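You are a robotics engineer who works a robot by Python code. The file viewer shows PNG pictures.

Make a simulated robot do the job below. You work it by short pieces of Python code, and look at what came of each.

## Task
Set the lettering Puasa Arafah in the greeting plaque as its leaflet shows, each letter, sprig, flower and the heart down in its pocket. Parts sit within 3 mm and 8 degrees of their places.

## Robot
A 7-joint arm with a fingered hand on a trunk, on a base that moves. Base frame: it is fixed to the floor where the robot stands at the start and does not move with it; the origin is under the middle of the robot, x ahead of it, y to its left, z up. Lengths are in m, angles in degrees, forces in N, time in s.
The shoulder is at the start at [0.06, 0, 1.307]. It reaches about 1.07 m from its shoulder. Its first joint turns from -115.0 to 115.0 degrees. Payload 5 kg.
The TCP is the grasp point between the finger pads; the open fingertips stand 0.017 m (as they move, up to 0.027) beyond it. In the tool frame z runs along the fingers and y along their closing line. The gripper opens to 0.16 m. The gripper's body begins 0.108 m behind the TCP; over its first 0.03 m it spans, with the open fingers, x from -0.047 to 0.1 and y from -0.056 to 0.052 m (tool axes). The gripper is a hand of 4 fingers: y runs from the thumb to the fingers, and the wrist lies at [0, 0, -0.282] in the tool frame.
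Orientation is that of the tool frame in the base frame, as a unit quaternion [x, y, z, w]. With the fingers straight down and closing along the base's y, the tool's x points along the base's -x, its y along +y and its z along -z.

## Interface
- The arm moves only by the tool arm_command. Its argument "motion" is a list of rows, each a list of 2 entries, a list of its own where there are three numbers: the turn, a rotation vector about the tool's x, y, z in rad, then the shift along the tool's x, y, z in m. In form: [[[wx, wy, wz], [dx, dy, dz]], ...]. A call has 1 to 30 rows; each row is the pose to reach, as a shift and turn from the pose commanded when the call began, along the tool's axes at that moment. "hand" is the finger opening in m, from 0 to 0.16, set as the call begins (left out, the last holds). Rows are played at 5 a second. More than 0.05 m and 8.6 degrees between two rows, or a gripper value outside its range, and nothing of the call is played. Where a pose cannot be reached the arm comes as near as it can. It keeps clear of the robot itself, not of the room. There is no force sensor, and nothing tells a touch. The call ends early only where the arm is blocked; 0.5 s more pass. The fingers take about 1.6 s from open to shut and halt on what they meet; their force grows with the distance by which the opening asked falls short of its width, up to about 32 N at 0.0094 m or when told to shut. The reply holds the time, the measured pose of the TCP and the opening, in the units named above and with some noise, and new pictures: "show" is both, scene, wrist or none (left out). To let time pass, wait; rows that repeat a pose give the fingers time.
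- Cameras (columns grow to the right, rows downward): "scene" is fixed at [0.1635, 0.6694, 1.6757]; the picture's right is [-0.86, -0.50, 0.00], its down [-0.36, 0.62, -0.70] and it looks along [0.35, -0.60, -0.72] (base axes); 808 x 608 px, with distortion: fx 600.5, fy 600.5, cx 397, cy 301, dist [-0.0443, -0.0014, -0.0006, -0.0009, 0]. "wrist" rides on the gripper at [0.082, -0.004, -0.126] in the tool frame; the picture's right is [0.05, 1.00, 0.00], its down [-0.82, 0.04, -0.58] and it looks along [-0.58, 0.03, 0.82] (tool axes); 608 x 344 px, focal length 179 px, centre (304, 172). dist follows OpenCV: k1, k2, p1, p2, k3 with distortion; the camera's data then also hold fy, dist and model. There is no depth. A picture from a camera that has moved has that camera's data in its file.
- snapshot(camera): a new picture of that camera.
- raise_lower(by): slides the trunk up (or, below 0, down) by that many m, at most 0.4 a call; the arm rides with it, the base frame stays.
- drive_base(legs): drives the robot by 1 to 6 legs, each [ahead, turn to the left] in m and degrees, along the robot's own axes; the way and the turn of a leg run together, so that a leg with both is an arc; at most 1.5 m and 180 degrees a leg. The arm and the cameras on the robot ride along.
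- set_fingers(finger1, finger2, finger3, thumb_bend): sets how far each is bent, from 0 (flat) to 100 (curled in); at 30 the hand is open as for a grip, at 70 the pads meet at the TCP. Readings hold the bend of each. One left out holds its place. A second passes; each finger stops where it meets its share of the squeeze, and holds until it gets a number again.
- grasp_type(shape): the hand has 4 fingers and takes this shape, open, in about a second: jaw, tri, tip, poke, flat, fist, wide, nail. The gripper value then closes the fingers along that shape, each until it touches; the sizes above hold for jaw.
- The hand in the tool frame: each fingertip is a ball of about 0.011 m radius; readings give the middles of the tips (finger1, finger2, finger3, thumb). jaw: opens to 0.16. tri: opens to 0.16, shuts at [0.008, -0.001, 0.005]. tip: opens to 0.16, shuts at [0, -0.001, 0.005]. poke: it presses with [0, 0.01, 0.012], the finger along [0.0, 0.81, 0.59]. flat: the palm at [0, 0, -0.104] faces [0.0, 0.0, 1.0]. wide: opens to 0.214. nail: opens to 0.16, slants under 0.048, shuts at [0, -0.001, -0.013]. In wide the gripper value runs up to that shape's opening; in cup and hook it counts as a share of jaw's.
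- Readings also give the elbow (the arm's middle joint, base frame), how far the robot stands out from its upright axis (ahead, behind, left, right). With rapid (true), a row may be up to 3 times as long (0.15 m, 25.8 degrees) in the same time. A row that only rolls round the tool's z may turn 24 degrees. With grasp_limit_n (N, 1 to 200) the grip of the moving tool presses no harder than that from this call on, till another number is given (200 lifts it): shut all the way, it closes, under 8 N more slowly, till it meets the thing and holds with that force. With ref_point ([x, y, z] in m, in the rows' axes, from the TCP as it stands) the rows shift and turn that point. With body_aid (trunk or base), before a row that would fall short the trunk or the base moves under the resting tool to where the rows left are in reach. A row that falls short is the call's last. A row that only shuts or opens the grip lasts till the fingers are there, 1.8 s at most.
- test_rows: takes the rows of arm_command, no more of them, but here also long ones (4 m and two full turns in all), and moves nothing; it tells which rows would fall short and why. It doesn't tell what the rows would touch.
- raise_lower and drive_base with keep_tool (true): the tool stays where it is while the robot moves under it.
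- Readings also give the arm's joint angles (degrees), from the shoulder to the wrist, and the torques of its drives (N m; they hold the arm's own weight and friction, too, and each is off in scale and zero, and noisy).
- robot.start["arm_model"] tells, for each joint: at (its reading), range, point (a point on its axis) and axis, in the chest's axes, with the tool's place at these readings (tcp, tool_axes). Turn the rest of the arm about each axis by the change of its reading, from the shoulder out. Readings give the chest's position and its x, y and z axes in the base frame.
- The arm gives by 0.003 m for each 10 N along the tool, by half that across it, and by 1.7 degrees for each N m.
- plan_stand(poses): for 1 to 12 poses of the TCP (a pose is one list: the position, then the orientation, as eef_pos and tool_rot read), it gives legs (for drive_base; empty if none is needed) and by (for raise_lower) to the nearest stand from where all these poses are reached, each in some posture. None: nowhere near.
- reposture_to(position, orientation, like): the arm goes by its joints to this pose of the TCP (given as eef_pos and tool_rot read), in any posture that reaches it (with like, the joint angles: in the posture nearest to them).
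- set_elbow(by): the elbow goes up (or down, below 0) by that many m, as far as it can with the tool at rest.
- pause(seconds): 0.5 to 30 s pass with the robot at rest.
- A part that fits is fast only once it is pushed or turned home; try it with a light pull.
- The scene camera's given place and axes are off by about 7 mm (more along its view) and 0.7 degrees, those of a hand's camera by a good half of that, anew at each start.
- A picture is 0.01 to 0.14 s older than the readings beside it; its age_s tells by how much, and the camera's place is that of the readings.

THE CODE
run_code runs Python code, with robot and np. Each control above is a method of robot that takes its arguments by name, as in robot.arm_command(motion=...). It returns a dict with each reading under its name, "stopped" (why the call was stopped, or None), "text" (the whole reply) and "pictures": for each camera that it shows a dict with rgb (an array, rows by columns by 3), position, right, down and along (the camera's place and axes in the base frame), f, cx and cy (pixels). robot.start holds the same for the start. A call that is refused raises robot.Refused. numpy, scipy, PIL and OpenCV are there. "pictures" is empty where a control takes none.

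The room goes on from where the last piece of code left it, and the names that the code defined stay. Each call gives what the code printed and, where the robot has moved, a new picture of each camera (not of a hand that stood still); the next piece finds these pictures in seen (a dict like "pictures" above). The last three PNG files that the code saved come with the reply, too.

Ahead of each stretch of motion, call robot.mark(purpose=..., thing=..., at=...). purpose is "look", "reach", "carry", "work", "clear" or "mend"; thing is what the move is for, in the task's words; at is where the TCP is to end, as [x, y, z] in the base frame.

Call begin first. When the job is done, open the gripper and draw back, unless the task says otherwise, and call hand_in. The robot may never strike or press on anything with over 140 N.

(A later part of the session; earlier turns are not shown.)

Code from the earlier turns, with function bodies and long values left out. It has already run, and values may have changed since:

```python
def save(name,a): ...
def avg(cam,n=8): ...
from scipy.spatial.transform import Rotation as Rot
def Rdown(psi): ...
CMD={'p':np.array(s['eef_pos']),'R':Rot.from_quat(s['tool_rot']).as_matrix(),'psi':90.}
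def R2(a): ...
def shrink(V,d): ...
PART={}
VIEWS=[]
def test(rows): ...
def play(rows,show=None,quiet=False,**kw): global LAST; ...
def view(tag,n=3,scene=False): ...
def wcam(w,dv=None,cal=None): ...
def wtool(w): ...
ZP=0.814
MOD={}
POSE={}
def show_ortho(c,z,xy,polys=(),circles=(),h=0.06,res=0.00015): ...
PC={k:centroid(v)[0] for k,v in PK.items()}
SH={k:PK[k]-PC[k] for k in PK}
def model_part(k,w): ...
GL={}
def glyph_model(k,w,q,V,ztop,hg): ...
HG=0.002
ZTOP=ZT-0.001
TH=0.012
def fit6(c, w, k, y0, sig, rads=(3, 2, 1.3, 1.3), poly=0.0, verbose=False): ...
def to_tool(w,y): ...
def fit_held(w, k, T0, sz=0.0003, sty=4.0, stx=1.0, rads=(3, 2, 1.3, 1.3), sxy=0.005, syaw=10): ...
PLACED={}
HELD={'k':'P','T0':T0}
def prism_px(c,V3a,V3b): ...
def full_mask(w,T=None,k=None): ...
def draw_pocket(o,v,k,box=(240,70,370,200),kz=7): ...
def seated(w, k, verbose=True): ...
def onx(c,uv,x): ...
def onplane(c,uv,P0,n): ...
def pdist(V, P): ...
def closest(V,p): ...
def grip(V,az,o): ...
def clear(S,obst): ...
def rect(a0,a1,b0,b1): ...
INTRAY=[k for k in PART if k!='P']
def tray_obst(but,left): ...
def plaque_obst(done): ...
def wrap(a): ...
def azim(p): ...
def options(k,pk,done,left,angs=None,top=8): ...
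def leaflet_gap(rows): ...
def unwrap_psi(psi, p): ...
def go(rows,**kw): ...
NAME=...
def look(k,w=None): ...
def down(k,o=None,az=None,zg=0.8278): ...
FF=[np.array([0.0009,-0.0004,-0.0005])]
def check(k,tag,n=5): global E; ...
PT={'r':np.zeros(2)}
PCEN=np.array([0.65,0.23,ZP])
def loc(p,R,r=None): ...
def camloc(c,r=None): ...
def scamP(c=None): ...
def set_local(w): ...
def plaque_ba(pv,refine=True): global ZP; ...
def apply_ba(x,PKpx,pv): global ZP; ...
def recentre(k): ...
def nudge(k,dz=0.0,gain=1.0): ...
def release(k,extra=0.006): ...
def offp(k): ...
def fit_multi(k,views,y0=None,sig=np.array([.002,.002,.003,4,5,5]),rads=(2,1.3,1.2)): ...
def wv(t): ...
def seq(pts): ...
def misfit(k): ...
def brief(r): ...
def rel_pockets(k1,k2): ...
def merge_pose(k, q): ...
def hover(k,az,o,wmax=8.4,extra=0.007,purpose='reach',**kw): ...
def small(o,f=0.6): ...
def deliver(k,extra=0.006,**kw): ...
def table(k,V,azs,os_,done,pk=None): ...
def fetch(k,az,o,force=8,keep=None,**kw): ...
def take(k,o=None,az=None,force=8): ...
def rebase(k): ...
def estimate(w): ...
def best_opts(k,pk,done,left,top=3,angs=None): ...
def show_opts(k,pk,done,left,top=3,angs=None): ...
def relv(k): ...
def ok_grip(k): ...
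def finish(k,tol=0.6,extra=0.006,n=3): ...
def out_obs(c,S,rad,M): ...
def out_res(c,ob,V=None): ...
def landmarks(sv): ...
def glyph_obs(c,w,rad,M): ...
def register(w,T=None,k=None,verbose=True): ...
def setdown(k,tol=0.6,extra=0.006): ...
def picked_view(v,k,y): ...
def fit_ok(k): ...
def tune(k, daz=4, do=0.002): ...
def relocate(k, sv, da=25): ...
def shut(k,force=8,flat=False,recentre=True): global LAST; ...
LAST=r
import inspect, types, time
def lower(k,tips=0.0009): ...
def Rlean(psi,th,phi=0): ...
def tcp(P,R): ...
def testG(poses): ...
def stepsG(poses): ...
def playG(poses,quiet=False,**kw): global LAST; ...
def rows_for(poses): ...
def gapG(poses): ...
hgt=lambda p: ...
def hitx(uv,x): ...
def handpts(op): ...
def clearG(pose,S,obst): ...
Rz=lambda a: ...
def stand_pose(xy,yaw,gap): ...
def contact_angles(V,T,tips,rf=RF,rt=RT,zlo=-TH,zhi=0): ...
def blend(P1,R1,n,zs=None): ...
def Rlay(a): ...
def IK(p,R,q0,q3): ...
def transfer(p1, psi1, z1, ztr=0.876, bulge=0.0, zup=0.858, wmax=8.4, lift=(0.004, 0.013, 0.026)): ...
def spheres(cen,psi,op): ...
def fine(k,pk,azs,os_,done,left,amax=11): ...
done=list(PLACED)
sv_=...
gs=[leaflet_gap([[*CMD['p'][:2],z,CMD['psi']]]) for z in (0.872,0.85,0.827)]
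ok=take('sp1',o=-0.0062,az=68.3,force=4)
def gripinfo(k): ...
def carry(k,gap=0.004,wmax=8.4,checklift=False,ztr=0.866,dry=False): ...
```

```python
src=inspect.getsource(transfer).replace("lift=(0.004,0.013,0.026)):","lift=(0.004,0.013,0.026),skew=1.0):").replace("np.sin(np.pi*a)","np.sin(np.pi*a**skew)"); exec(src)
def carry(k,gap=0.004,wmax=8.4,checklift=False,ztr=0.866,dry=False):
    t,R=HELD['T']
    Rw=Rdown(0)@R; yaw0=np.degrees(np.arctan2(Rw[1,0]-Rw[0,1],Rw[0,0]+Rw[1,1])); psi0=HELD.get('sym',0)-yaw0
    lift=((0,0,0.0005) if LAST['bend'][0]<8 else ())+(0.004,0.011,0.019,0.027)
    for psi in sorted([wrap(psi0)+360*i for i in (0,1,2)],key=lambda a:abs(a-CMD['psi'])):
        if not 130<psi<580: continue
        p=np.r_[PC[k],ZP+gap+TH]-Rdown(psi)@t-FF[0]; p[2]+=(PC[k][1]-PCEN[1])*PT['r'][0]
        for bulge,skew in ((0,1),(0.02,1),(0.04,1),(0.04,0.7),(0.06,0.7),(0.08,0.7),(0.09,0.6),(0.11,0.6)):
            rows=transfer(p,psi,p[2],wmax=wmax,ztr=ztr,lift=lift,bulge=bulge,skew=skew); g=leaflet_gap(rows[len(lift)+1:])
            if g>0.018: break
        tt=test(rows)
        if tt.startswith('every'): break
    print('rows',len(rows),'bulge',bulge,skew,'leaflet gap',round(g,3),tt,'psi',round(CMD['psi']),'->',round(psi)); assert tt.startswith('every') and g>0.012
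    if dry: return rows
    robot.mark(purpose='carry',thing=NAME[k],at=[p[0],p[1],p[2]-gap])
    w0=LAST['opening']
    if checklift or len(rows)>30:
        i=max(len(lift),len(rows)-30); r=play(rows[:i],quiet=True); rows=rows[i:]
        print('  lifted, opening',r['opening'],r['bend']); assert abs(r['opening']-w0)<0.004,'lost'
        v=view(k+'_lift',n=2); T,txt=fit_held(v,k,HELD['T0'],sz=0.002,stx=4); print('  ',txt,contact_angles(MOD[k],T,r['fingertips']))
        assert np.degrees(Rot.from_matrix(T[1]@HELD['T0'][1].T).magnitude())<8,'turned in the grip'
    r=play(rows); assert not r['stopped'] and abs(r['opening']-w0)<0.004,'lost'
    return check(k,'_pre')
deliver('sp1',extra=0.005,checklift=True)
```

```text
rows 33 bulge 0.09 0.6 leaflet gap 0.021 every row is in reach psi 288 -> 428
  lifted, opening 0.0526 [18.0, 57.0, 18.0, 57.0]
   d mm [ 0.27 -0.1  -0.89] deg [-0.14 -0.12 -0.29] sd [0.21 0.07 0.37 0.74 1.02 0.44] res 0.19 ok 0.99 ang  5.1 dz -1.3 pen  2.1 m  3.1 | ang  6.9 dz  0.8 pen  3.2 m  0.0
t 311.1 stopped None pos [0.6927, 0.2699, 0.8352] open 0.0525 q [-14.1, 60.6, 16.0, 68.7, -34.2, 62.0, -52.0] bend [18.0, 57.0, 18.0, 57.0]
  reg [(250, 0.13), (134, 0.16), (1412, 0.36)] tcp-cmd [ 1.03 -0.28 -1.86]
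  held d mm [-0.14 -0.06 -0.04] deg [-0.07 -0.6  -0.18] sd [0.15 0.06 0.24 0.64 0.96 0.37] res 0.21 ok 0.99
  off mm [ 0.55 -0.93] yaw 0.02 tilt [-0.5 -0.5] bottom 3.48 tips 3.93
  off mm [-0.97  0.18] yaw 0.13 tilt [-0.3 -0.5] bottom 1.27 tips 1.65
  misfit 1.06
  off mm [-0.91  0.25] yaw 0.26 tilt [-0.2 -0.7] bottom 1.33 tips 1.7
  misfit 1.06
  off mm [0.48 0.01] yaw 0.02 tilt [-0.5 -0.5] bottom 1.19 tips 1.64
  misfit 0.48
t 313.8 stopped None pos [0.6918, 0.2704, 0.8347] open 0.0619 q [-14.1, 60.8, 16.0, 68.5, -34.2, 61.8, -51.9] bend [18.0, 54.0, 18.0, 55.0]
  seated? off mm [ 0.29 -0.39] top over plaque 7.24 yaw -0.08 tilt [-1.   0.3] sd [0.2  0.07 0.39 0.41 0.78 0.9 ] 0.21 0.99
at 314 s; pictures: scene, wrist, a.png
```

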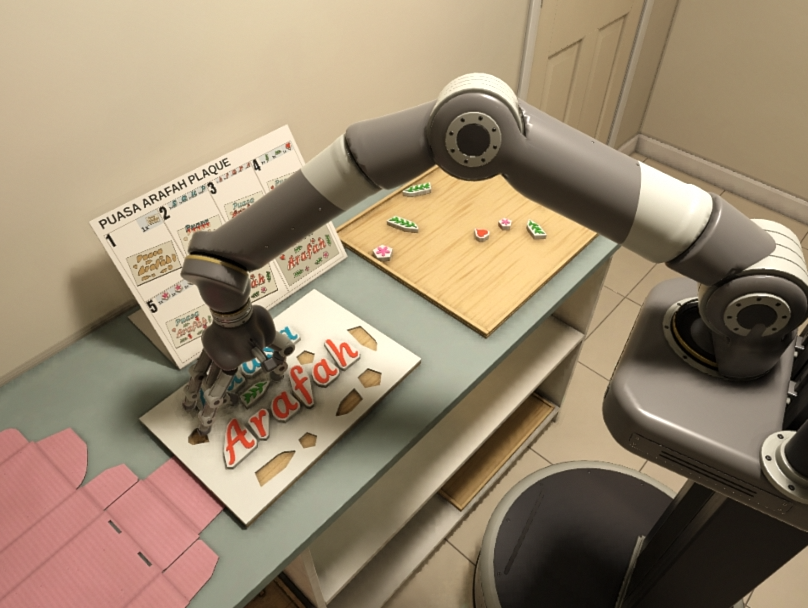

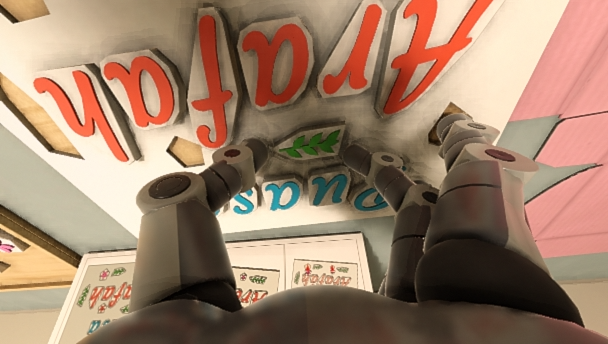

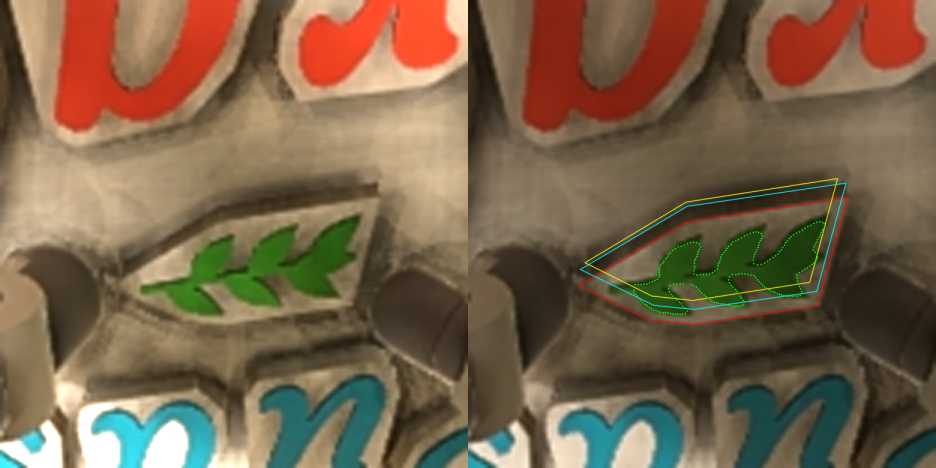

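```python
done=list(PLACED)
fine('heart','heart',range(0,360,3),(-0.002,0,0.002),done,INTRAY,amax=6)
```

```text
heart heart az 3 o+0 ang  3 w37 m8/0 psi 167>3 42fls 2A 35sp4 33P
heart heart az 6 o+0 ang  4 w37 m8/0 psi 170>6 41fls 2A 30sp4 38P
heart heart az 9 o+2 ang  5 w37 m5/0 psi 173>9 37fls 2A 22sp4 44P
heart heart az 51 o-2 ang  6 w30 m3/9 psi 215>51 15fls 7A -6sp4 50
heart heart az 51 o+0 ang  6 w31 m4/11 psi 215>51 14fls 6A -5sp4 50
heart heart az 51 o+2 ang  6 w31 m2/13 psi 215>51 12fls 5A -4sp4 50
heart heart az 93 o-2 ang  4 w33 m5/3 psi 257>93 8fls 3P 7sp4 50
heart heart az 93 o+0 ang  4 w33 m3/1 psi 257>93 8fls 5P 9sp4 50
heart heart az 93 o+2 ang  6 w32 m1/0 psi 257>93 9fls 7P 11sp4 50
heart heart az 96 o-2 ang  2 w33 m3/4 psi 260>96 9fls 2P 11sp4 50
heart heart az 96 o+0 ang  2 w32 m1/2 psi 260>96 9fls 4P 13sp4 50
heart heart az 96 o+2 ang  4 w32 m0/0 psi 260>96 10fls 5P 13fls 50
heart heart az 129 o+2 ang  5 w32 m9/0 psi 293>129 29fls -3P 36fls 30A
heart heart az 183 o+0 ang  3 w37 m0/8 psi 347>183 40fls 4A 40sp2 1A
heart heart az 186 o+0 ang  4 w37 m0/8 psi 350>186 39fls 3A 36sp2 2A
heart heart az 189 o-2 ang  5 w37 m0/5 psi 353>189 35fls 3A 34sp2 -1r
heart heart az 240 o-2 ang  6 w32 m9/0 psi 44>240 9fls 6A 23sp2 -3r
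heart heart az 273 o+0 ang  4 w33 m1/3 psi 77>273 12fls 7P 50 -3u
heart heart az 273 o+2 ang  4 w33 m3/5 psi 77>273 11fls 5P 50 -3u
heart heart az 276 o-2 ang  3 w32 m0/0 psi 80>276 13fls 7P 50 -3u
heart heart az 276 o+0 ang  2 w32 m2/1 psi 80>276 12fls 5P 50 -3u
heart heart az 276 o+2 ang  2 w33 m4/3 psi 80>276 12fls 4P 50 -3u
heart heart az 309 o-2 ang  6 w32 m0/9 psi 113>309 29fls -1P 50 -3u
at 314 s; pictures: none, as the robot has not moved
```

```python
fine('sp2','sp2',range(322,340,2),np.arange(-0.010,0.0,0.001),done,INTRAY,amax=8.5)
fine('sp2','sp2',(243,246,249,252,66,69,72),np.arange(-0.022,0.023,0.004),done,INTRAY,amax=8.5)
```

```text
sp2 sp2 az 326 o-7 ang  8 w71 m0/0 psi 346>326 28rim 22h 0rim 50
sp2 sp2 az 328 o-8 ang  5 w71 m0/0 psi 348>328 28rim 25h 0rim 50
sp2 sp2 az 328 o-7 ang  6 w71 m1/0 psi 348>328 28rim 24h 0rim 50
sp2 sp2 az 328 o-6 ang  7 w71 m2/0 psi 348>328 28rim 23h 0rim 50
sp2 sp2 az 330 o-7 ang  7 w71 m3/0 psi 350>330 28rim 26h 0rim 50
sp2 sp2 az 330 o-6 ang  8 w72 m4/0 psi 350>330 27rim 25h 0rim 50
sp2 sp2 az 246 o-14 ang  7 w27 m3/0 psi 266>246 42flb -7h 13sp3 50
sp2 sp2 az 246 o-10 ang  7 w27 m7/4 psi 266>246 42flb -7h 10sp3 50
sp2 sp2 az 246 o-6 ang  7 w27 m11/8 psi 266>246 42flb -7h 7sp3 50
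sp2 sp2 az 246 o-2 ang  7 w27 m15/12 psi 266>246 42flb -6h 4sp3 50
sp2 sp2 az 246 o+2 ang  7 w27 m19/16 psi 266>246 43flb -6h 1sp3 50
sp2 sp2 az 246 o+6 ang  7 w27 m23/20 psi 266>246 43flb -5h -2sp3 50
sp2 sp2 az 246 o+10 ang  7 w27 m19/24 psi 266>246 44flb -3h -4sp3 50
sp2 sp2 az 246 o+14 ang  7 w27 m15/20 psi 266>246 45flb -1h -6sp3 50
sp2 sp2 az 246 o+18 ang  7 w27 m11/16 psi 266>246 46flb 1h -7sp3 50
sp2 sp2 az 246 o+22 ang  7 w26 m7/12 psi 266>246 47flb 4h -7sp3 50
sp2 sp2 az 249 o-10 ang  2 w27 m8/3 psi 269>249 42flb -7h 6sp3 50
sp2 sp2 az 249 o-6 ang  2 w27 m12/7 psi 269>249 42flb -7h 3sp3 50
sp2 sp2 az 249 o-2 ang  2 w27 m16/11 psi 269>249 42flb -6h 0sp3 50
sp2 sp2 az 249 o+2 ang  2 w27 m20/15 psi 269>249 42flb -6h -2sp3 50
sp2 sp2 az 249 o+6 ang  2 w27 m22/19 psi 269>249 43flb -5h -4sp3 50
sp2 sp2 az 249 o+10 ang  2 w27 m18/23 psi 269>249 43flb -4h -6sp3 50
sp2 sp2 az 249 o+14 ang  2 w26 m14/21 psi 269>249 44flb -2h -7sp3 50
sp2 sp2 az 249 o+18 ang  2 w26 m10/17 psi 269>249 45flb 0h -7sp3 50
sp2 sp2 az 249 o+22 ang  2 w26 m6/13 psi 269>249 47flb 3h -7sp3 50
sp2 sp2 az 252 o-10 ang  5 w27 m10/1 psi 272>252 42flb -7h 3sp3 50
sp2 sp2 az 252 o-6 ang  5 w27 m14/5 psi 272>252 42flb -7h 1sp3 50
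sp2 sp2 az 252 o-2 ang  5 w27 m18/9 psi 272>252 42flb -6h -2sp3 50
sp2 sp2 az 252 o+2 ang  5 w27 m22/13 psi 272>252 42flb -6h -4sp3 50
sp2 sp2 az 252 o+6 ang  5 w27 m21/17 psi 272>252 43flb -6h -6sp3 50
sp2 sp2 az 252 o+10 ang  5 w27 m17/21 psi 272>252 43flb -5h -6sp3 50
sp2 sp2 az 252 o+14 ang  5 w27 m13/23 psi 272>252 44flb -3h -7sp3 50
sp2 sp2 az 252 o+18 ang  5 w26 m9/19 psi 272>252 45flb -1h -7sp3 50
sp2 sp2 az 252 o+22 ang  5 w26 m5/15 psi 272>252 46flb 2h -7sp3 50
sp2 sp2 az 66 o-22 ang  7 w26 m12/7 psi 86>66 42flb 5h -7flb -3a4
sp2 sp2 az 66 o-18 ang  7 w27 m16/11 psi 86>66 40flb 3h -7flb -3a4
sp2 sp2 az 66 o-14 ang  7 w27 m20/15 psi 86>66 38flb 1h -7flb -3a4
sp2 sp2 az 66 o-10 ang  7 w27 m24/19 psi 86>66 37flb -1h -7flb -3a4
sp2 sp2 az 66 o-6 ang  7 w27 m20/23 psi 86>66 36flb -3h -7flb -3a4
sp2 sp2 az 66 o-2 ang  7 w27 m16/19 psi 86>66 36flb -3h -7flb -3a4
sp2 sp2 az 66 o+2 ang  7 w27 m12/15 psi 86>66 35flb -3h -7flb -3a4
sp2 sp2 az 66 o+6 ang  7 w27 m8/11 psi 86>66 35flb -4h -7flb -3a4
sp2 sp2 az 66 o+10 ang  7 w27 m4/7 psi 86>66 35flb -5h -7flb -3a4
sp2 sp2 az 66 o+14 ang  8 w27 m0/3 psi 86>66 35flb -5h -4flb -3a4
sp2 sp2 az 69 o-22 ang  2 w26 m13/6 psi 89>69 40flb 4h -7flb -3a4
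sp2 sp2 az 69 o-18 ang  2 w26 m17/10 psi 89>69 39flb 2h -7flb -3a4
sp2 sp2 az 69 o-14 ang  2 w26 m21/14 psi 89>69 38flb -0h -7flb -3a4
sp2 sp2 az 69 o-10 ang  2 w27 m23/18 psi 89>69 37flb -2h -7flb -3a4
sp2 sp2 az 69 o-6 ang  2 w27 m19/22 psi 89>69 36flb -3h -7flb -3a4
sp2 sp2 az 69 o-2 ang  2 w27 m15/20 psi 89>69 35flb -3h -7flb -3a4
sp2 sp2 az 69 o+2 ang  2 w27 m11/16 psi 89>69 35flb -4h -7flb -3a4
sp2 sp2 az 69 o+6 ang  2 w27 m7/12 psi 89>69 35flb -4h -6flb -3a4
sp2 sp2 az 69 o+10 ang  2 w27 m3/8 psi 89>69 35flb -5h -3flb -3a4
sp2 sp2 az 72 o-22 ang  5 w26 m15/5 psi 92>72 40flb 3h -7flb -3a4
sp2 sp2 az 72 o-18 ang  5 w26 m19/9 psi 92>72 38flb 1h -7flb -3a4
sp2 sp2 az 72 o-14 ang  5 w27 m23/13 psi 92>72 37flb -1h -7flb -3a4
sp2 sp2 az 72 o-10 ang  5 w27 m21/17 psi 92>72 36flb -2h -7flb -3a4
sp2 sp2 az 72 o-6 ang  5 w27 m17/21 psi 92>72 36flb -3h -7flb -3a4
sp2 sp2 az 72 o-2 ang  5 w27 m13/22 psi 92>72 35flb -3h -7flb -3a4
sp2 sp2 az 72 o+2 ang  5 w27 m9/18 psi 92>72 35flb -4h -4flb -3a4
sp2 sp2 az 72 o+6 ang  5 w27 m5/14 psi 92>72 35flb -4h -1flb -3a4
sp2 sp2 az 72 o+10 ang  5 w27 m1/10 psi 92>72 35flb -5h -1flb -3a4
at 314 s; pictures: none, as the robot has not moved
```

```python
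def approach(k,az,o,extra=0.007,ztr=0.878):
    g=grip(shrink(SH[k],0.0003),az,o); q=POSE.get(k,PART[k]); c1=q[:2]+R2(q[2])@g['cen']; psi=unwrap_psi(az+q[2],c1)
    for bulge,skew in ((0,1),(0.02,1),(0.04,1),(0.06,1),(0.08,1),(0.08,1.4)):
        rows=transfer(c1,psi,0.872,ztr=ztr,bulge=bulge,skew=skew)
        if leaflet_gap(rows)>0.02: break
    w=fetch(k,az,o,extra=extra,ztr=ztr,bulge=bulge,skew=skew); print('fit ok',fit_ok(k))
    sv=avg('scene',4); last=list(PLACED)[-1]; fit_multi(last,[relv(last),(scamP(sv),sv,None)]); landmarks(sv)
    return w
w=approach('sp2',329,-0.0068)
fine('sp2','sp2',(327,328,329,330,331),np.arange(-0.009,-0.004,0.001),list(PLACED),INTRAY,amax=9)
```

```text
rows 19 leaflet gap 0.023 every row is in reach psi 428 -> 349
t 318.7 stopped None pos [0.6969, -0.2588, 0.8705] open 0.0778 q [22.1, 56.2, -0.1, 69.2, -17.0, 63.9, -29.0] bend [1.0, 50.0, 2.0, 51.0]
sp2 pose [ 0.7052 -0.2538 19.663 ] vs scene mm [1.4 0.5] clearance 0.87 res 0.21 0.15 n 6
  normals [ -36.   69.   91. -145. -138. -112.] len [27.6 47.2 31.5 19.6  4.7 48.6]
  grip ang 6.0 skew 0.6 w 70.6 m [2.8 0. ] open 78.4 clear (np.float64(0.026293981555119767), 'rim') spare (np.float64(0.0), 'rim')
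fit ok True
sp1 off mm [ 0.19 -0.36] top 7.47 yaw 0.19 tilt [-0.5  0.3] sd [0.16 0.07 0.29 0.38 0.71 0.93] [249, 248]
sp2 sp2 az 327 o-9 ang  8 w70 m0/0 psi 346>327 27rim 25h 0rim 50
sp2 sp2 az 327 o-8 ang  4 w70 m0/0 psi 346>327 27rim 24h 0rim 50
sp2 sp2 az 327 o-7 ang  6 w70 m1/0 psi 346>327 27rim 23h 0rim 50
sp2 sp2 az 328 o-9 ang  9 w70 m0/0 psi 347>328 27rim 25h 0rim 50
sp2 sp2 az 328 o-8 ang  5 w70 m1/0 psi 347>328 27rim 25h 0rim 50
sp2 sp2 az 328 o-7 ang  5 w70 m2/0 psi 347>328 27rim 24h 0rim 50
sp2 sp2 az 328 o-6 ang  7 w70 m3/0 psi 347>328 27rim 23h 0rim 50
sp2 sp2 az 329 o-8 ang  7 w70 m2/0 psi 348>329 27rim 25h 0rim 50
sp2 sp2 az 329 o-7 ang  6 w71 m3/0 psi 348>329 27rim 25h 0rim 50
sp2 sp2 az 329 o-6 ang  7 w71 m4/0 psi 348>329 27rim 24h 0rim 50
sp2 sp2 az 329 o-5 ang  9 w71 m5/0 psi 348>329 27rim 23h 0rim 50
sp2 sp2 az 330 o-7 ang  6 w71 m3/0 psi 349>330 27rim 25h 0rim 50
sp2 sp2 az 330 o-6 ang  7 w71 m4/0 psi 349>330 27rim 25h 0rim 50
sp2 sp2 az 330 o-5 ang  8 w71 m5/0 psi 349>330 27rim 24h 0rim 50
sp2 sp2 az 331 o-6 ang  8 w71 m5/0 psi 350>331 27rim 25h 0rim 50
sp2 sp2 az 331 o-5 ang  9 w71 m6/0 psi 350>331 27rim 25h 0rim 50
at 319 s; pictures: scene, wrist, a.png
```

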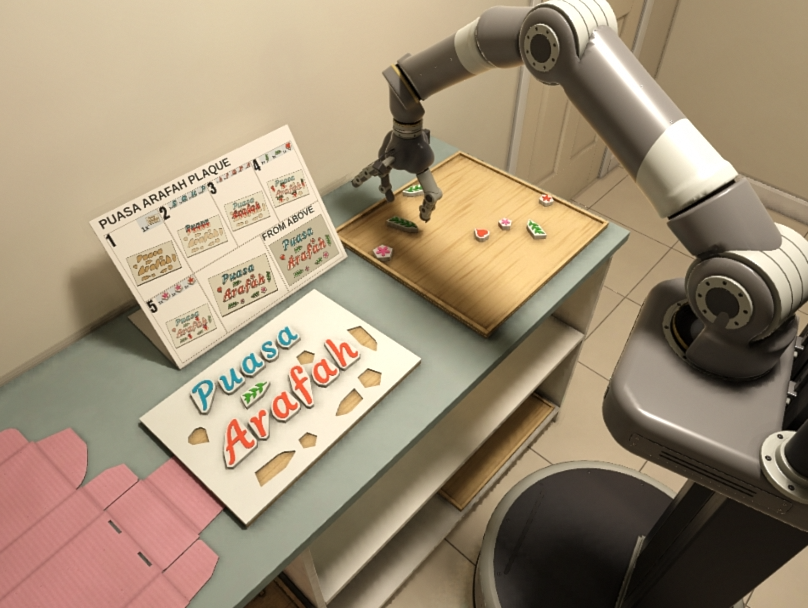

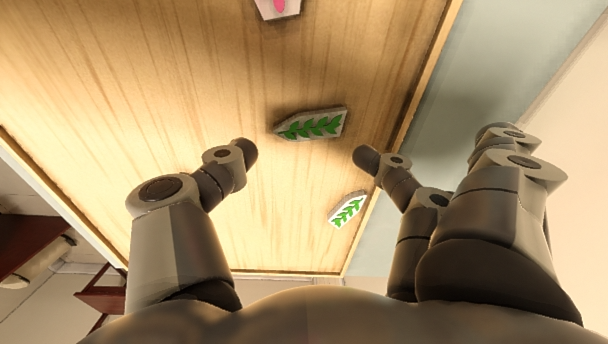

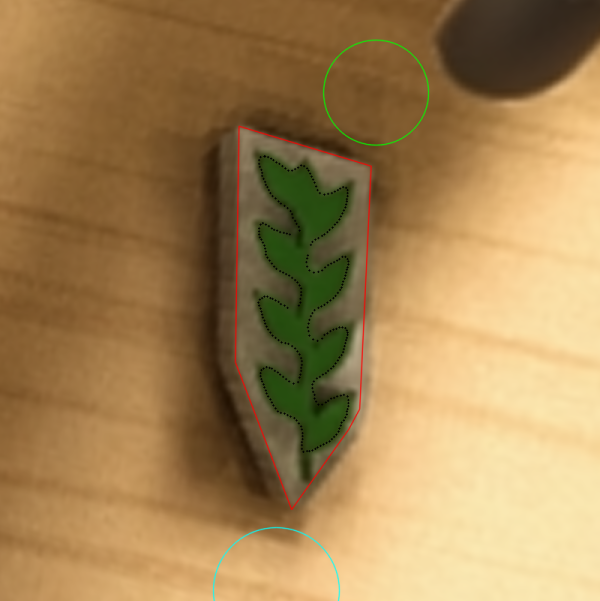

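```python
def remodel(k,vs,h=0.05):
    # outline and glyph from a well-lit earlier view; pose from the glyph in the hover view
    ims=[]; res_=[]
    for v in vs:
        W=model_part(k,v); G=glyph_model(k,v,POSE[k],MOD[k],ZTOP,HG); res_.append((MOD[k].copy(),G,POSE[k].copy()))
        ims.append(show_ortho(wcam(v),ZTOP,POSE[k][:2],[(W,(255,0,0))],h=h,res=0.0002))
    save('a.png',np.hstack([i[:499,:499] for i in ims])); return res_
HOV=(MOD['sp2'].copy(),GL['sp2'],POSE['sp2'].copy())
V_=lambda t:[v for v in VIEWS if v['tag']==t][-1]
RM=remodel('sp2',[V_('a4_fd_hover'),V_('sp1_hover'),V_('sp1_down')])
```

```text
sp2 pose [ 0.7039 -0.2543 20.4682] vs scene mm [-0. -0.] clearance 0.26 res 0.15 0.12 n 6
  normals [ -37.   69.   90. -150. -124. -110.] len [27.7 47.2 33.2 20.3 11.  43.9]
sp2 pose [ 0.7035 -0.2538 20.4828] vs scene mm [-0.3  0.4] clearance 0.17 res 0.16 0.1 n 6
  normals [ -38.   69.   90. -150. -122. -110.] len [27.9 46.4 34.8 20.6  9.4 45.6]
sp2 pose [ 0.7038 -0.2541 20.6702] vs scene mm [-0.1  0.2] clearance 0.12 res 0.18 0.09 n 6
  normals [ -37.   69.   90. -155. -127. -110.] len [28.  46.6 33.6 18.3  9.2 48. ]
at 319 s; pictures: a.png
```

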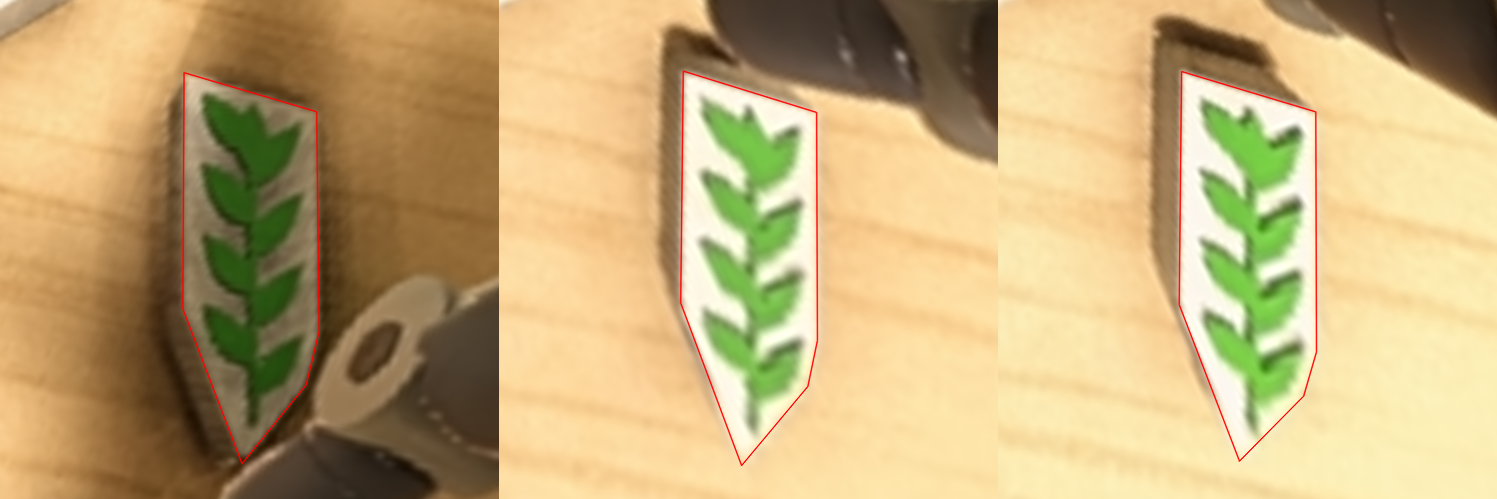

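```python
def usemodel(k,m):
    MOD[k],GL[k]=m[0],m[1]; w=HELD['hover']; q=m[2]
    y,sd,e,fr=fit6(wcam(w),w,k,np.r_[q[:2],ZTOP,q[2],0,0],np.array([.01,.01,0.0001,10,.01,.01])); POSE[k]=y[[0,1,3]]; print('pose',POSE[k].round(4),'vs model view mm',((y[:2]-q[:2])*1e3).round(2),round(y[3]-q[2],2),round(e,2),round(fr,2))
usemodel('sp2',RM[0])
fine('sp2','sp2',(328,329,330),np.arange(-0.008,-0.005,0.0005),list(PLACED),INTRAY,amax=7.5)
ok=take('sp2',o=-0.007,az=329,force=4); print(ok, LAST['eef_pos'],LAST['bend'])
if ok: gripinfo('sp2')
```

```text
pose [ 0.7046 -0.2542 20.2901] vs model view mm [0.76 0.03] -0.18 0.19 0.98
sp2 sp2 az 328 o-8 ang  5 w72 m0/0 psi 348>328 27rim 25h 0rim 50
sp2 sp2 az 328 o-8 ang  5 w72 m1/0 psi 348>328 27rim 25h 0rim 50
sp2 sp2 az 328 o-7 ang  5 w72 m1/0 psi 348>328 27rim 24h 0rim 50
sp2 sp2 az 328 o-6 ang  6 w72 m2/0 psi 348>328 27rim 24h 0rim 50
sp2 sp2 az 328 o-6 ang  6 w72 m2/0 psi 348>328 27rim 23h 0rim 50
sp2 sp2 az 329 o-8 ang  6 w72 m2/0 psi 349>329 27rim 25h 0rim 50
sp2 sp2 az 329 o-7 ang  6 w72 m2/0 psi 349>329 27rim 25h 0rim 50
sp2 sp2 az 329 o-6 ang  6 w72 m3/0 psi 349>329 27rim 25h 0rim 50
sp2 sp2 az 329 o-6 ang  7 w72 m3/0 psi 349>329 27rim 24h 0rim 50
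sp2 sp2 az 329 o-5 ang  7 w72 m4/0 psi 349>329 27rim 24h 0rim 50
sp2 sp2 az 330 o-6 ang  7 w72 m3/0 psi 350>330 27rim 25h 0rim 50
sp2 sp2 az 330 o-6 ang  7 w72 m4/0 psi 350>330 27rim 25h 0rim 50
  grip ang 6.0 w 72.0 m [2. 0.]
t 320.0 stopped None pos [0.6994, -0.26, 0.826] open 0.0777 q [22.2, 60.6, 0.0, 67.8, -16.0, 60.2, -27.9] bend [1.0, 51.0, 2.0, 51.0]
  at grip in tool mm [7.46 4.69 5.54] yaw -58.93 tilt(x,y) [-0.04  0.17] moved mm [ 0.03 -0.05  0.  ] 0.14 res 0.2 0.94
  pinch now: ang 6.0 skew 0.2 m [1.5 0. ], off-centre -1.5 mm
t 321.3 stopped None pos [0.6994, -0.26, 0.8263] open 0.0656 q [22.2, 60.6, 0.0, 67.9, -16.0, 60.1, -27.9] bend [11.0, 54.0, 11.0, 54.0]
  shut: width 72.0 reads 0.0656 tips [0.0006, 0.0432, 0.0058] [0.0001, -0.0468, 0.0041] 
   d mm [ 0.26 -0.62  0.02] deg [-0.59 -1.21 -0.45] sd [0.12 0.05 0.2  0.52 0.9  0.3 ] res 0.18 ok 0.98
True [0.6994, -0.26, 0.8263] [11.0, 54.0, 11.0, 54.0]
d mm [ 0.25 -0.61  0.03] deg [-0.89 -1.14 -0.61] sd [0.14 0.05 0.27 0.59 0.91 0.33] res 0.18 ok 0.98 
 ang  5.4 dz -0.8 pen  2.6 m  1.2 | ang 12.4 dz  2.0 pen  2.4 m  0.0
at 321 s; pictures: scene, wrist, b.png
```

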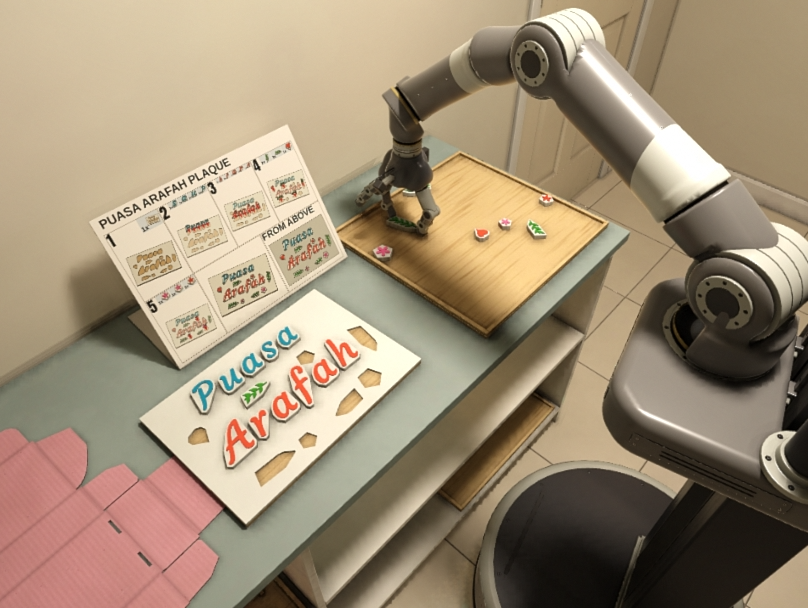

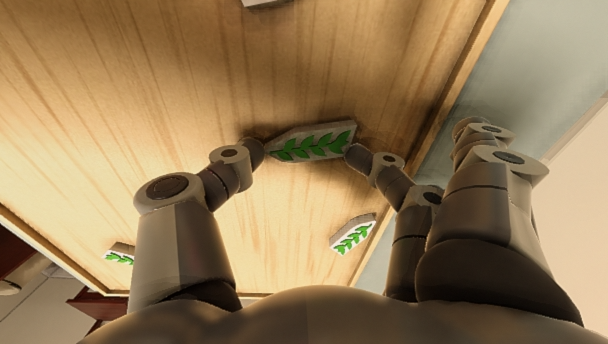

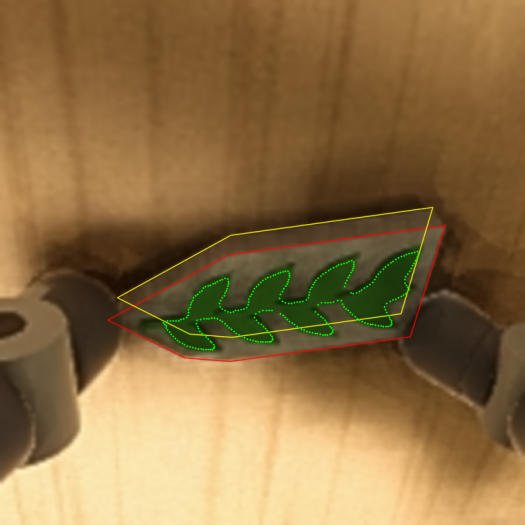

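```python
rebase('sp2'); deliver('sp2',extra=0.005,checklift=True,ztr=0.862)
```

```text
rebased 332 of 334 d mm [ 0.33 -0.69  0.  ] deg [-0.   -0.   -0.32] sd [0.04 0.04 0.01 0.01 0.01 0.11] res 0.19 ok 0.98
rows 20 bulge 0.02 1 leaflet gap 0.03 every row is in reach psi 349 -> 329
  lifted, opening 0.0542 [17.0, 58.0, 17.0, 56.0]
Traceback (most recent call last):
  File "code130", line 1, in <module>
    rebase('sp2'); deliver('sp2',extra=0.005,checklift=True,ztr=0.862)
                   ~~~~~~~^^^^^^^^^^^^^^^^^^^^^^^^^^^^^^^^^^^^^^^^^^^^
  File "code56", line 10, in deliver
    o=carry(k,**kw); INTRAY.remove(k)
  File "code124", line 20, in carry
    print('  lifted, opening',r['opening'],r['bend']); assert abs(r['opening']-w0)<0.004,'lost'
                                                              ^^^^^^^^^^^^^^^^^^^^^^^^^^
AssertionError: lost
at 323 s; pictures: scene, wrist
```

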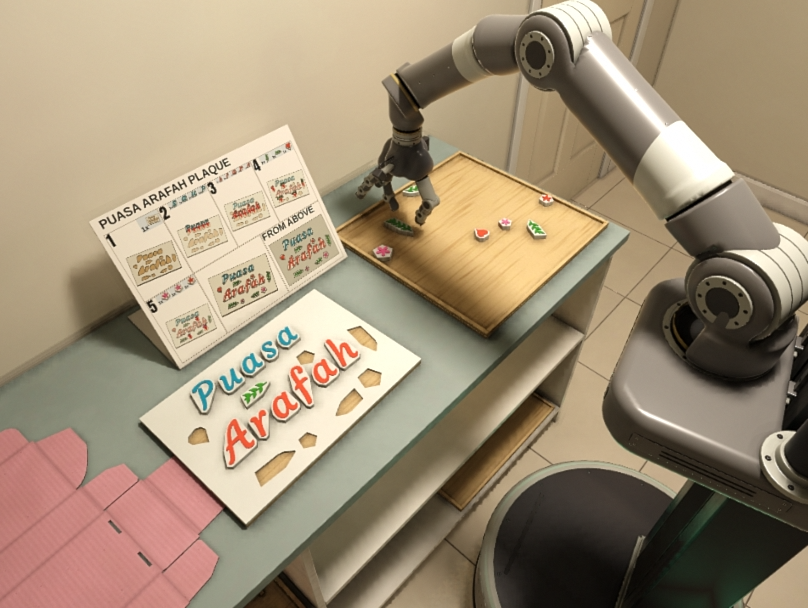

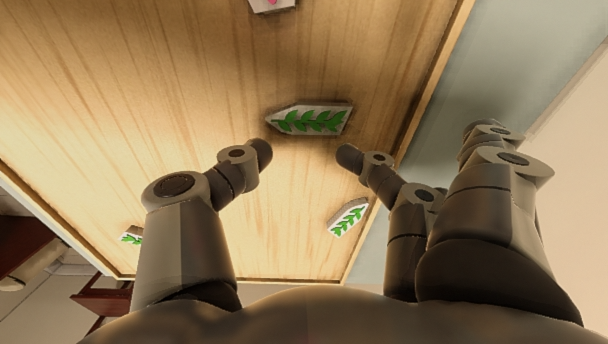

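```python
sv=avg('scene',6); wl=view('sp2_lost',n=5)
y,sd,e,fr=fit6(wcam(wl),wl,'sp2',np.r_[POSE['sp2'][:2]+[0.001,0.005],ZTOP,POSE['sp2'][2]-8,0,0],np.array([.01,.01,0.0001,20,.01,.01]),rads=(5,4,3,2,1.3)); print('now',y.round(4),e,fr,'was',POSE['sp2'].round(4)); ylost=y.copy()
seq_=[]
for i,v in enumerate(VIEWS):
    t=v['tag']
    if '_' not in t: continue
    k,s=t.split('_',1)
    if k in GL and s in('down','shut','lift','pre'): seq_.append((k,s,v))
T0=None
for k,s,v in seq_:
    try:
        if s=='down':
            if k in('a4','a1') :
                best=None
                for yaw in (0,):
                    T0=(np.array([0,0,0.0057]),None)
                # same pinch as recorded: start from the tool pose and the planned azimuth
                c=wcam(v); pe,Re=wtool(v); az={'a4':170,'a1':None}[k]
                if az is None: q=POSE[k]
                else: q=np.r_[pe[:2],v['cmd'][1]-az]
            else: q=POSE[k]
            y,sd,e,fr=fit6(wcam(v),v,k,np.r_[q[:2],ZTOP,q[2],0,0],np.array([.01,.01,0.0003,10,.01,.01]),rads=(4,3,2,1.3)); T0=to_tool(v,y)
        T,txt=fit_held(v,k,T0,sz=0.003,stx=0.5,sty=0.5,rads=(4,3,2,1.3,1.3)); rd=v['read']; ft=np.array(rd['fingertips'])*1e3
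        print('%-4s%-5s t %.1f eef-cmd %4.1f eefz %.4f T0z %.1f T %s f2 %s th %s b %d res %s'%(k,s,rd['t'],(rd['eef_pos'][2]-v['cmd'][0][2])*1e3,rd['eef_pos'][2],T0[0][2]*1e3,(T[0]*1e3).round(1),ft[1].round(1),ft[3].round(1),rd['bend'][0],txt[-12:]))
    except Exception as e: print(k,s,repr(e)[:60])
```

```text
now [ 0.7065 -0.2434  0.8211 11.7379 -0.0002 -0.0002] 0.22775586914962595 0.9491017964071856 was [ 0.7046 -0.2542 20.2901]
P   down  t 12.6 eef-cmd  0.0 eefz 0.8270 T0z 5.5 T [7.2 1.1 5.8] f2 [ 0.3 35.1  7. ] th [ -0.2 -38.5   3.5] b 2 res 0.21 ok 0.99
P   shut  t 13.3 eef-cmd  0.4 eefz 0.8274 T0z 5.5 T [8.2 1.8 5.1] f2 [ 0.1 29.9  7.5] th [  0.3 -33.4   4.7] b 2 res 0.23 ok 0.99
P   lift  t 14.7 eef-cmd -0.6 eefz 0.8744 T0z 5.5 T [7.8 1.9 5.1] f2 [ 0.  29.4  5.9] th [  0.7 -32.6   4.2] b 23 res 0.26 ok 0.96
P   pre   t 21.0 eef-cmd -1.6 eefz 0.8358 T0z 5.5 T [8.1 1.9 4.1] f2 [ 0.  29.4  5.9] th [  0.7 -32.6   4.2] b 23 res 0.22 ok 0.99
a2  down  t 31.2 eef-cmd  0.1 eefz 0.8279 T0z 6.8 T [3.4 0.3 6.6] f2 [ 0.6 34.9  7.1] th [ -0.4 -36.8   3.5] b 2 res 0.16 ok 1.00
a2  pre   t 38.2 eef-cmd -2.5 eefz 0.8363 T0z 6.8 T [3.6 0.8 6.3] f2 [ 0.3 28.   5.7] th [ -0.3 -30.7   3.7] b 27 res 0.17 ok 1.00
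u   down  t 46.1 eef-cmd -1.3 eefz 0.8265 T0z 6.2 T [ 0.6 -0.6  6.4] f2 [ 0.3 34.   6.7] th [  0.5 -36.2   3.8] b 2 res 0.16 ok 0.99
u   pre   t 58.7 eef-cmd -0.9 eefz 0.8362 T0z 6.2 T [ 0.9 -0.1  5.4] f2 [ 0.  29.1  6.2] th [  0.4 -31.4   3.5] b 27 res 0.19 ok 0.97
a1  down  t 69.0 eef-cmd -1.2 eefz 0.8266 T0z 5.8 T [0.9 0.7 5.1] f2 [ 0.1 34.8  6.7] th [  0.9 -36.8   3.4] b 1 res 0.21 ok 0.99
a1  pre   t 77.4 eef-cmd  0.1 eefz 0.8370 T0z 5.8 T [-2.   2.9  9.4] f2 [0.6 6.9 5.5] th [  0.6 -11.2   3.9] b 27 res 0.44 ok 0.32
a1  down  t 86.5 eef-cmd -0.3 eefz 0.8275 T0z 6.0 T [ 2.6 -0.9  5.4] f2 [-0.6 33.5  6. ] th [  0.3 -36.2   3.7] b 2 res 0.18 ok 1.00
a1  shut  t 87.4 eef-cmd -0.3 eefz 0.8275 T0z 6.0 T [3.  0.5 4.5] f2 [-0.3 29.6  5.7] th [  0.2 -30.9   3.7] b 5 res 0.20 ok 0.99
a1  pre   t 96.0 eef-cmd -0.2 eefz 0.8361 T0z 6.0 T [2.8 0.9 4.9] f2 [-0.3 29.6  5.7] th [  0.1 -30.1   4.1] b 28 res 0.20 ok 0.96
s   down  t 109.1 eef-cmd -1.0 eefz 0.8268 T0z 5.9 T [-1.1 -0.1  5.8] f2 [ 0.1 36.8  6.5] th [ -0.4 -40.5   4.2] b 2 res 0.17 ok 0.96
s   shut  t 110.4 eef-cmd -0.9 eefz 0.8269 T0z 5.9 T [-1.3  0.2  5.5] f2 [ 0.2 31.5  5.7] th [ -0.4 -34.2   4.2] b 12 res 0.19 ok 1.00
s   pre   t 118.4 eef-cmd -1.5 eefz 0.8350 T0z 5.9 T [-1.   0.3  4.8] f2 [ 0.2 31.5  5.7] th [ -0.4 -34.2   4.2] b 27 res 0.16 ok 1.00
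r   down  t 127.3 eef-cmd  0.1 eefz 0.8279 T0z 6.2 T [10.2  1.9  5.7] f2 [ 0.4 31.8  6.1] th [ -0.7 -34.2   3.9] b 2 res 0.15 ok 1.00
r   shut  t 128.6 eef-cmd  0.2 eefz 0.8280 T0z 6.2 T [10.2  2.9  5.4] f2 [ 0.5 26.4  5.9] th [  0.  -28.4   4.2] b 15 res 0.18 ok 0.99
r   pre   t 134.7 eef-cmd -1.3 eefz 0.8363 T0z 6.2 T [10.3  3.   4.8] f2 [ 0.5 26.4  5.9] th [  0.  -28.4   4.2] b 22 res 0.18 ok 0.97
A   down  t 145.9 eef-cmd -0.9 eefz 0.8269 T0z 6.1 T [-6.9  5.4  5.9] f2 [-0.8 40.2  7.6] th [  0.5 -41.4   2.9] b 2 res 0.12 ok 1.00
A   shut  t 147.2 eef-cmd -1.0 eefz 0.8268 T0z 6.1 T [-6.9  5.5  5.1] f2 [ 0.7 34.2  6.1] th [ -0.7 -35.5   3.9] b 12 res 0.15 ok 0.99
A   pre   t 154.5 eef-cmd -0.9 eefz 0.8374 T0z 6.1 T [-7.2  5.8  5.8] f2 [ 0.7 34.2  6.1] th [ -0.7 -35.5   3.9] b 27 res 0.15 ok 0.94
f   down  t 164.7 eef-cmd -1.0 eefz 0.8268 T0z 6.2 T [0.1 0.2 6.1] f2 [-0.3 30.6  7.1] th [ -0.4 -32.7   4.2] b 1 res 0.17 ok 1.00
f   shut  t 166.0 eef-cmd -1.0 eefz 0.8268 T0z 6.2 T [ 0.1 -0.6  5.8] f2 [-0.5 23.1  5.6] th [  0.1 -28.4   4. ] b 11 res 0.14 ok 1.00
f   pre   t 172.6 eef-cmd -0.7 eefz 0.8371 T0z 6.2 T [-0.2  0.4  6.9] f2 [-0.3 24.2  6. ] th [  0.3 -26.9   3.9] b 27 res 0.18 ok 1.00
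h   down  t 181.0 eef-cmd -0.6 eefz 0.8272 T0z 6.3 T [-0.  -1.6  6.1] f2 [-0.1 34.9  6.3] th [ -0.3 -36.4   4.2] b 2 res 0.23 ok 1.00
h   shut  t 182.5 eef-cmd -0.6 eefz 0.8272 T0z 6.3 T [ 0.1 -1.6  5.5] f2 [-0.1 29.4  6.1] th [  0.  -31.    4.5] b 15 res 0.24 ok 0.99
h   pre   t 187.6 eef-cmd -1.8 eefz 0.8354 T0z 6.3 T [ 0.4 -1.6  5.4] f2 [-0.1 29.4  6.1] th [  0.  -31.    4.5] b 27 res 0.22 ok 0.98
a4  down  t 196.7 eef-cmd -0.7 eefz 0.8271 T0z 6.2 T [0.4 0.4 5.9] f2 [ 0.  37.7  6. ] th [  0.8 -40.6   3.5] b 1 res 0.19 ok 0.99
a4  shut  t 198.0 eef-cmd  1.7 eefz 0.8295 T0z 6.2 T [0.1 1.7 8.3] f2 [ 0.1 33.6  8.9] th [  0.  -33.9   7.6] b 0 res 0.18 ok 0.98
a4  shut  t 198.9 eef-cmd  0.5 eefz 0.8283 T0z 6.2 T [0.3 3.5 6.5] f2 [ 0.2 34.6  7.5] th [  0.1 -30.9   6.4] b 12 res 0.21 ok 0.98
a4  down  t 201.6 eef-cmd  0.1 eefz 0.8279 T0z 6.3 T [0.3 3.9 6.1] f2 [-0.7 39.3  6.1] th [  0.5 -41.8   4.3] b 2 res 0.18 ok 1.00
a4  shut  t 203.1 eef-cmd  0.0 eefz 0.8278 T0z 6.3 T [0.3 0.3 5.4] f2 [ 0.  32.3  5.6] th [  0.4 -35.    4.1] b 13 res 0.22 ok 0.99
a3  down  t 218.5 eef-cmd  0.7 eefz 0.8271 T0z 5.3 T [0.6 0.6 5. ] f2 [-0.6 37.7  5.6] th [ -0.5 -40.9   4. ] b 2 res 0.16 ok 0.97
a3  shut  t 219.2 eef-cmd  0.9 eefz 0.8273 T0z 5.3 T [0.6 0.6 5.3] f2 [-0.1 32.4  6. ] th [  0.3 -35.6   3.9] b 2 res 0.15 ok 0.96
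a3  pre   t 223.8 eef-cmd -1.3 eefz 0.8359 T0z 5.3 T [0.8 0.3 4.5] f2 [-0.4 32.3  6.2] th [  0.1 -34.    3.9] b 26 res 0.19 ok 0.96
a4  down  t 270.4 eef-cmd  0.7 eefz 0.8271 T0z 6.0 T [-0.4  0.   6.3] f2 [ 0.2 38.6  6.5] th [  0.6 -40.3   4.3] b 3 res 0.19 ok 0.99
a4  shut  t 271.3 eef-cmd  0.7 eefz 0.8271 T0z 6.0 T [0.1 1.7 5.9] f2 [ 0.1 33.8  5.3] th [  0.  -34.5   4.1] b 4 res 0.18 ok 0.99
a4  down  t 288.0 eef-cmd  0.0 eefz 0.8268 T0z 6.0 T [-0.2  0.2  6.1] f2 [ 0.  38.   5.8] th [  0.1 -40.    3.4] b 2 res 0.18 ok 0.99
a4  shut  t 289.3 eef-cmd  0.1 eefz 0.8269 T0z 6.0 T [0.1 0.8 5.6] f2 [-0.2 32.5  5.7] th [  0.1 -34.3   4.4] b 12 res 0.18 ok 1.00
a4  lift  t 290.6 eef-cmd -1.4 eefz 0.8524 T0z 6.0 T [-0.2  0.8  6.1] f2 [-0.2 32.5  5.7] th [  0.1 -34.3   4.4] b 20 res 0.20 ok 0.96
a4  pre   t 294.0 eef-cmd -1.5 eefz 0.8357 T0z 6.0 T [0.  0.8 5.8] f2 [-0.2 32.5  5.7] th [  0.1 -34.3   4.4] b 20 res 0.21 ok 0.99
sp1 down  t 302.7 eef-cmd  0.0 eefz 0.8268 T0z 5.4 T [6.1 5.2 5.4] f2 [ 0.3 43.7  5.9] th [ -0.6 -45.2   4.1] b 1 res 0.16 ok 0.99
sp1 shut  t 303.6 eef-cmd  0.3 eefz 0.8271 T0z 5.4 T [6.4 5.5 5.3] f2 [ 0.3 37.9  5.5] th [ -0.4 -39.5   4.6] b 1 res 0.16 ok 0.99
sp1 lift  t 305.5 eef-cmd  0.4 eefz 0.8542 T0z 5.4 T [6.6 5.4 4.5] f2 [ 0.2 37.1  5.7] th [  0.1 -38.5   3.8] b 18 res 0.19 ok 0.99
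sp1 pre   t 311.1 eef-cmd -2.1 eefz 0.8352 T0z 5.4 T [6.1 5.5 5.6] f2 [ 0.2 37.1  5.7] th [  0.1 -38.5   3.8] b 18 res 0.22 ok 0.96
sp2 down  t 320.0 eef-cmd -0.8 eefz 0.8260 T0z 5.5 T [7.5 4.7 5.5] f2 [ 0.6 50.1  6. ] th [ -0.1 -51.    5. ] b 1 res 0.19 ok 0.94
sp2 shut  t 321.3 eef-cmd -0.5 eefz 0.8263 T0z 5.5 T [7.8 5.4 5.7] f2 [ 0.6 43.2  5.8] th [  0.1 -46.8   4.1] b 11 res 0.17 ok 0.98
at 324 s; pictures: none, as the robot has not moved
```

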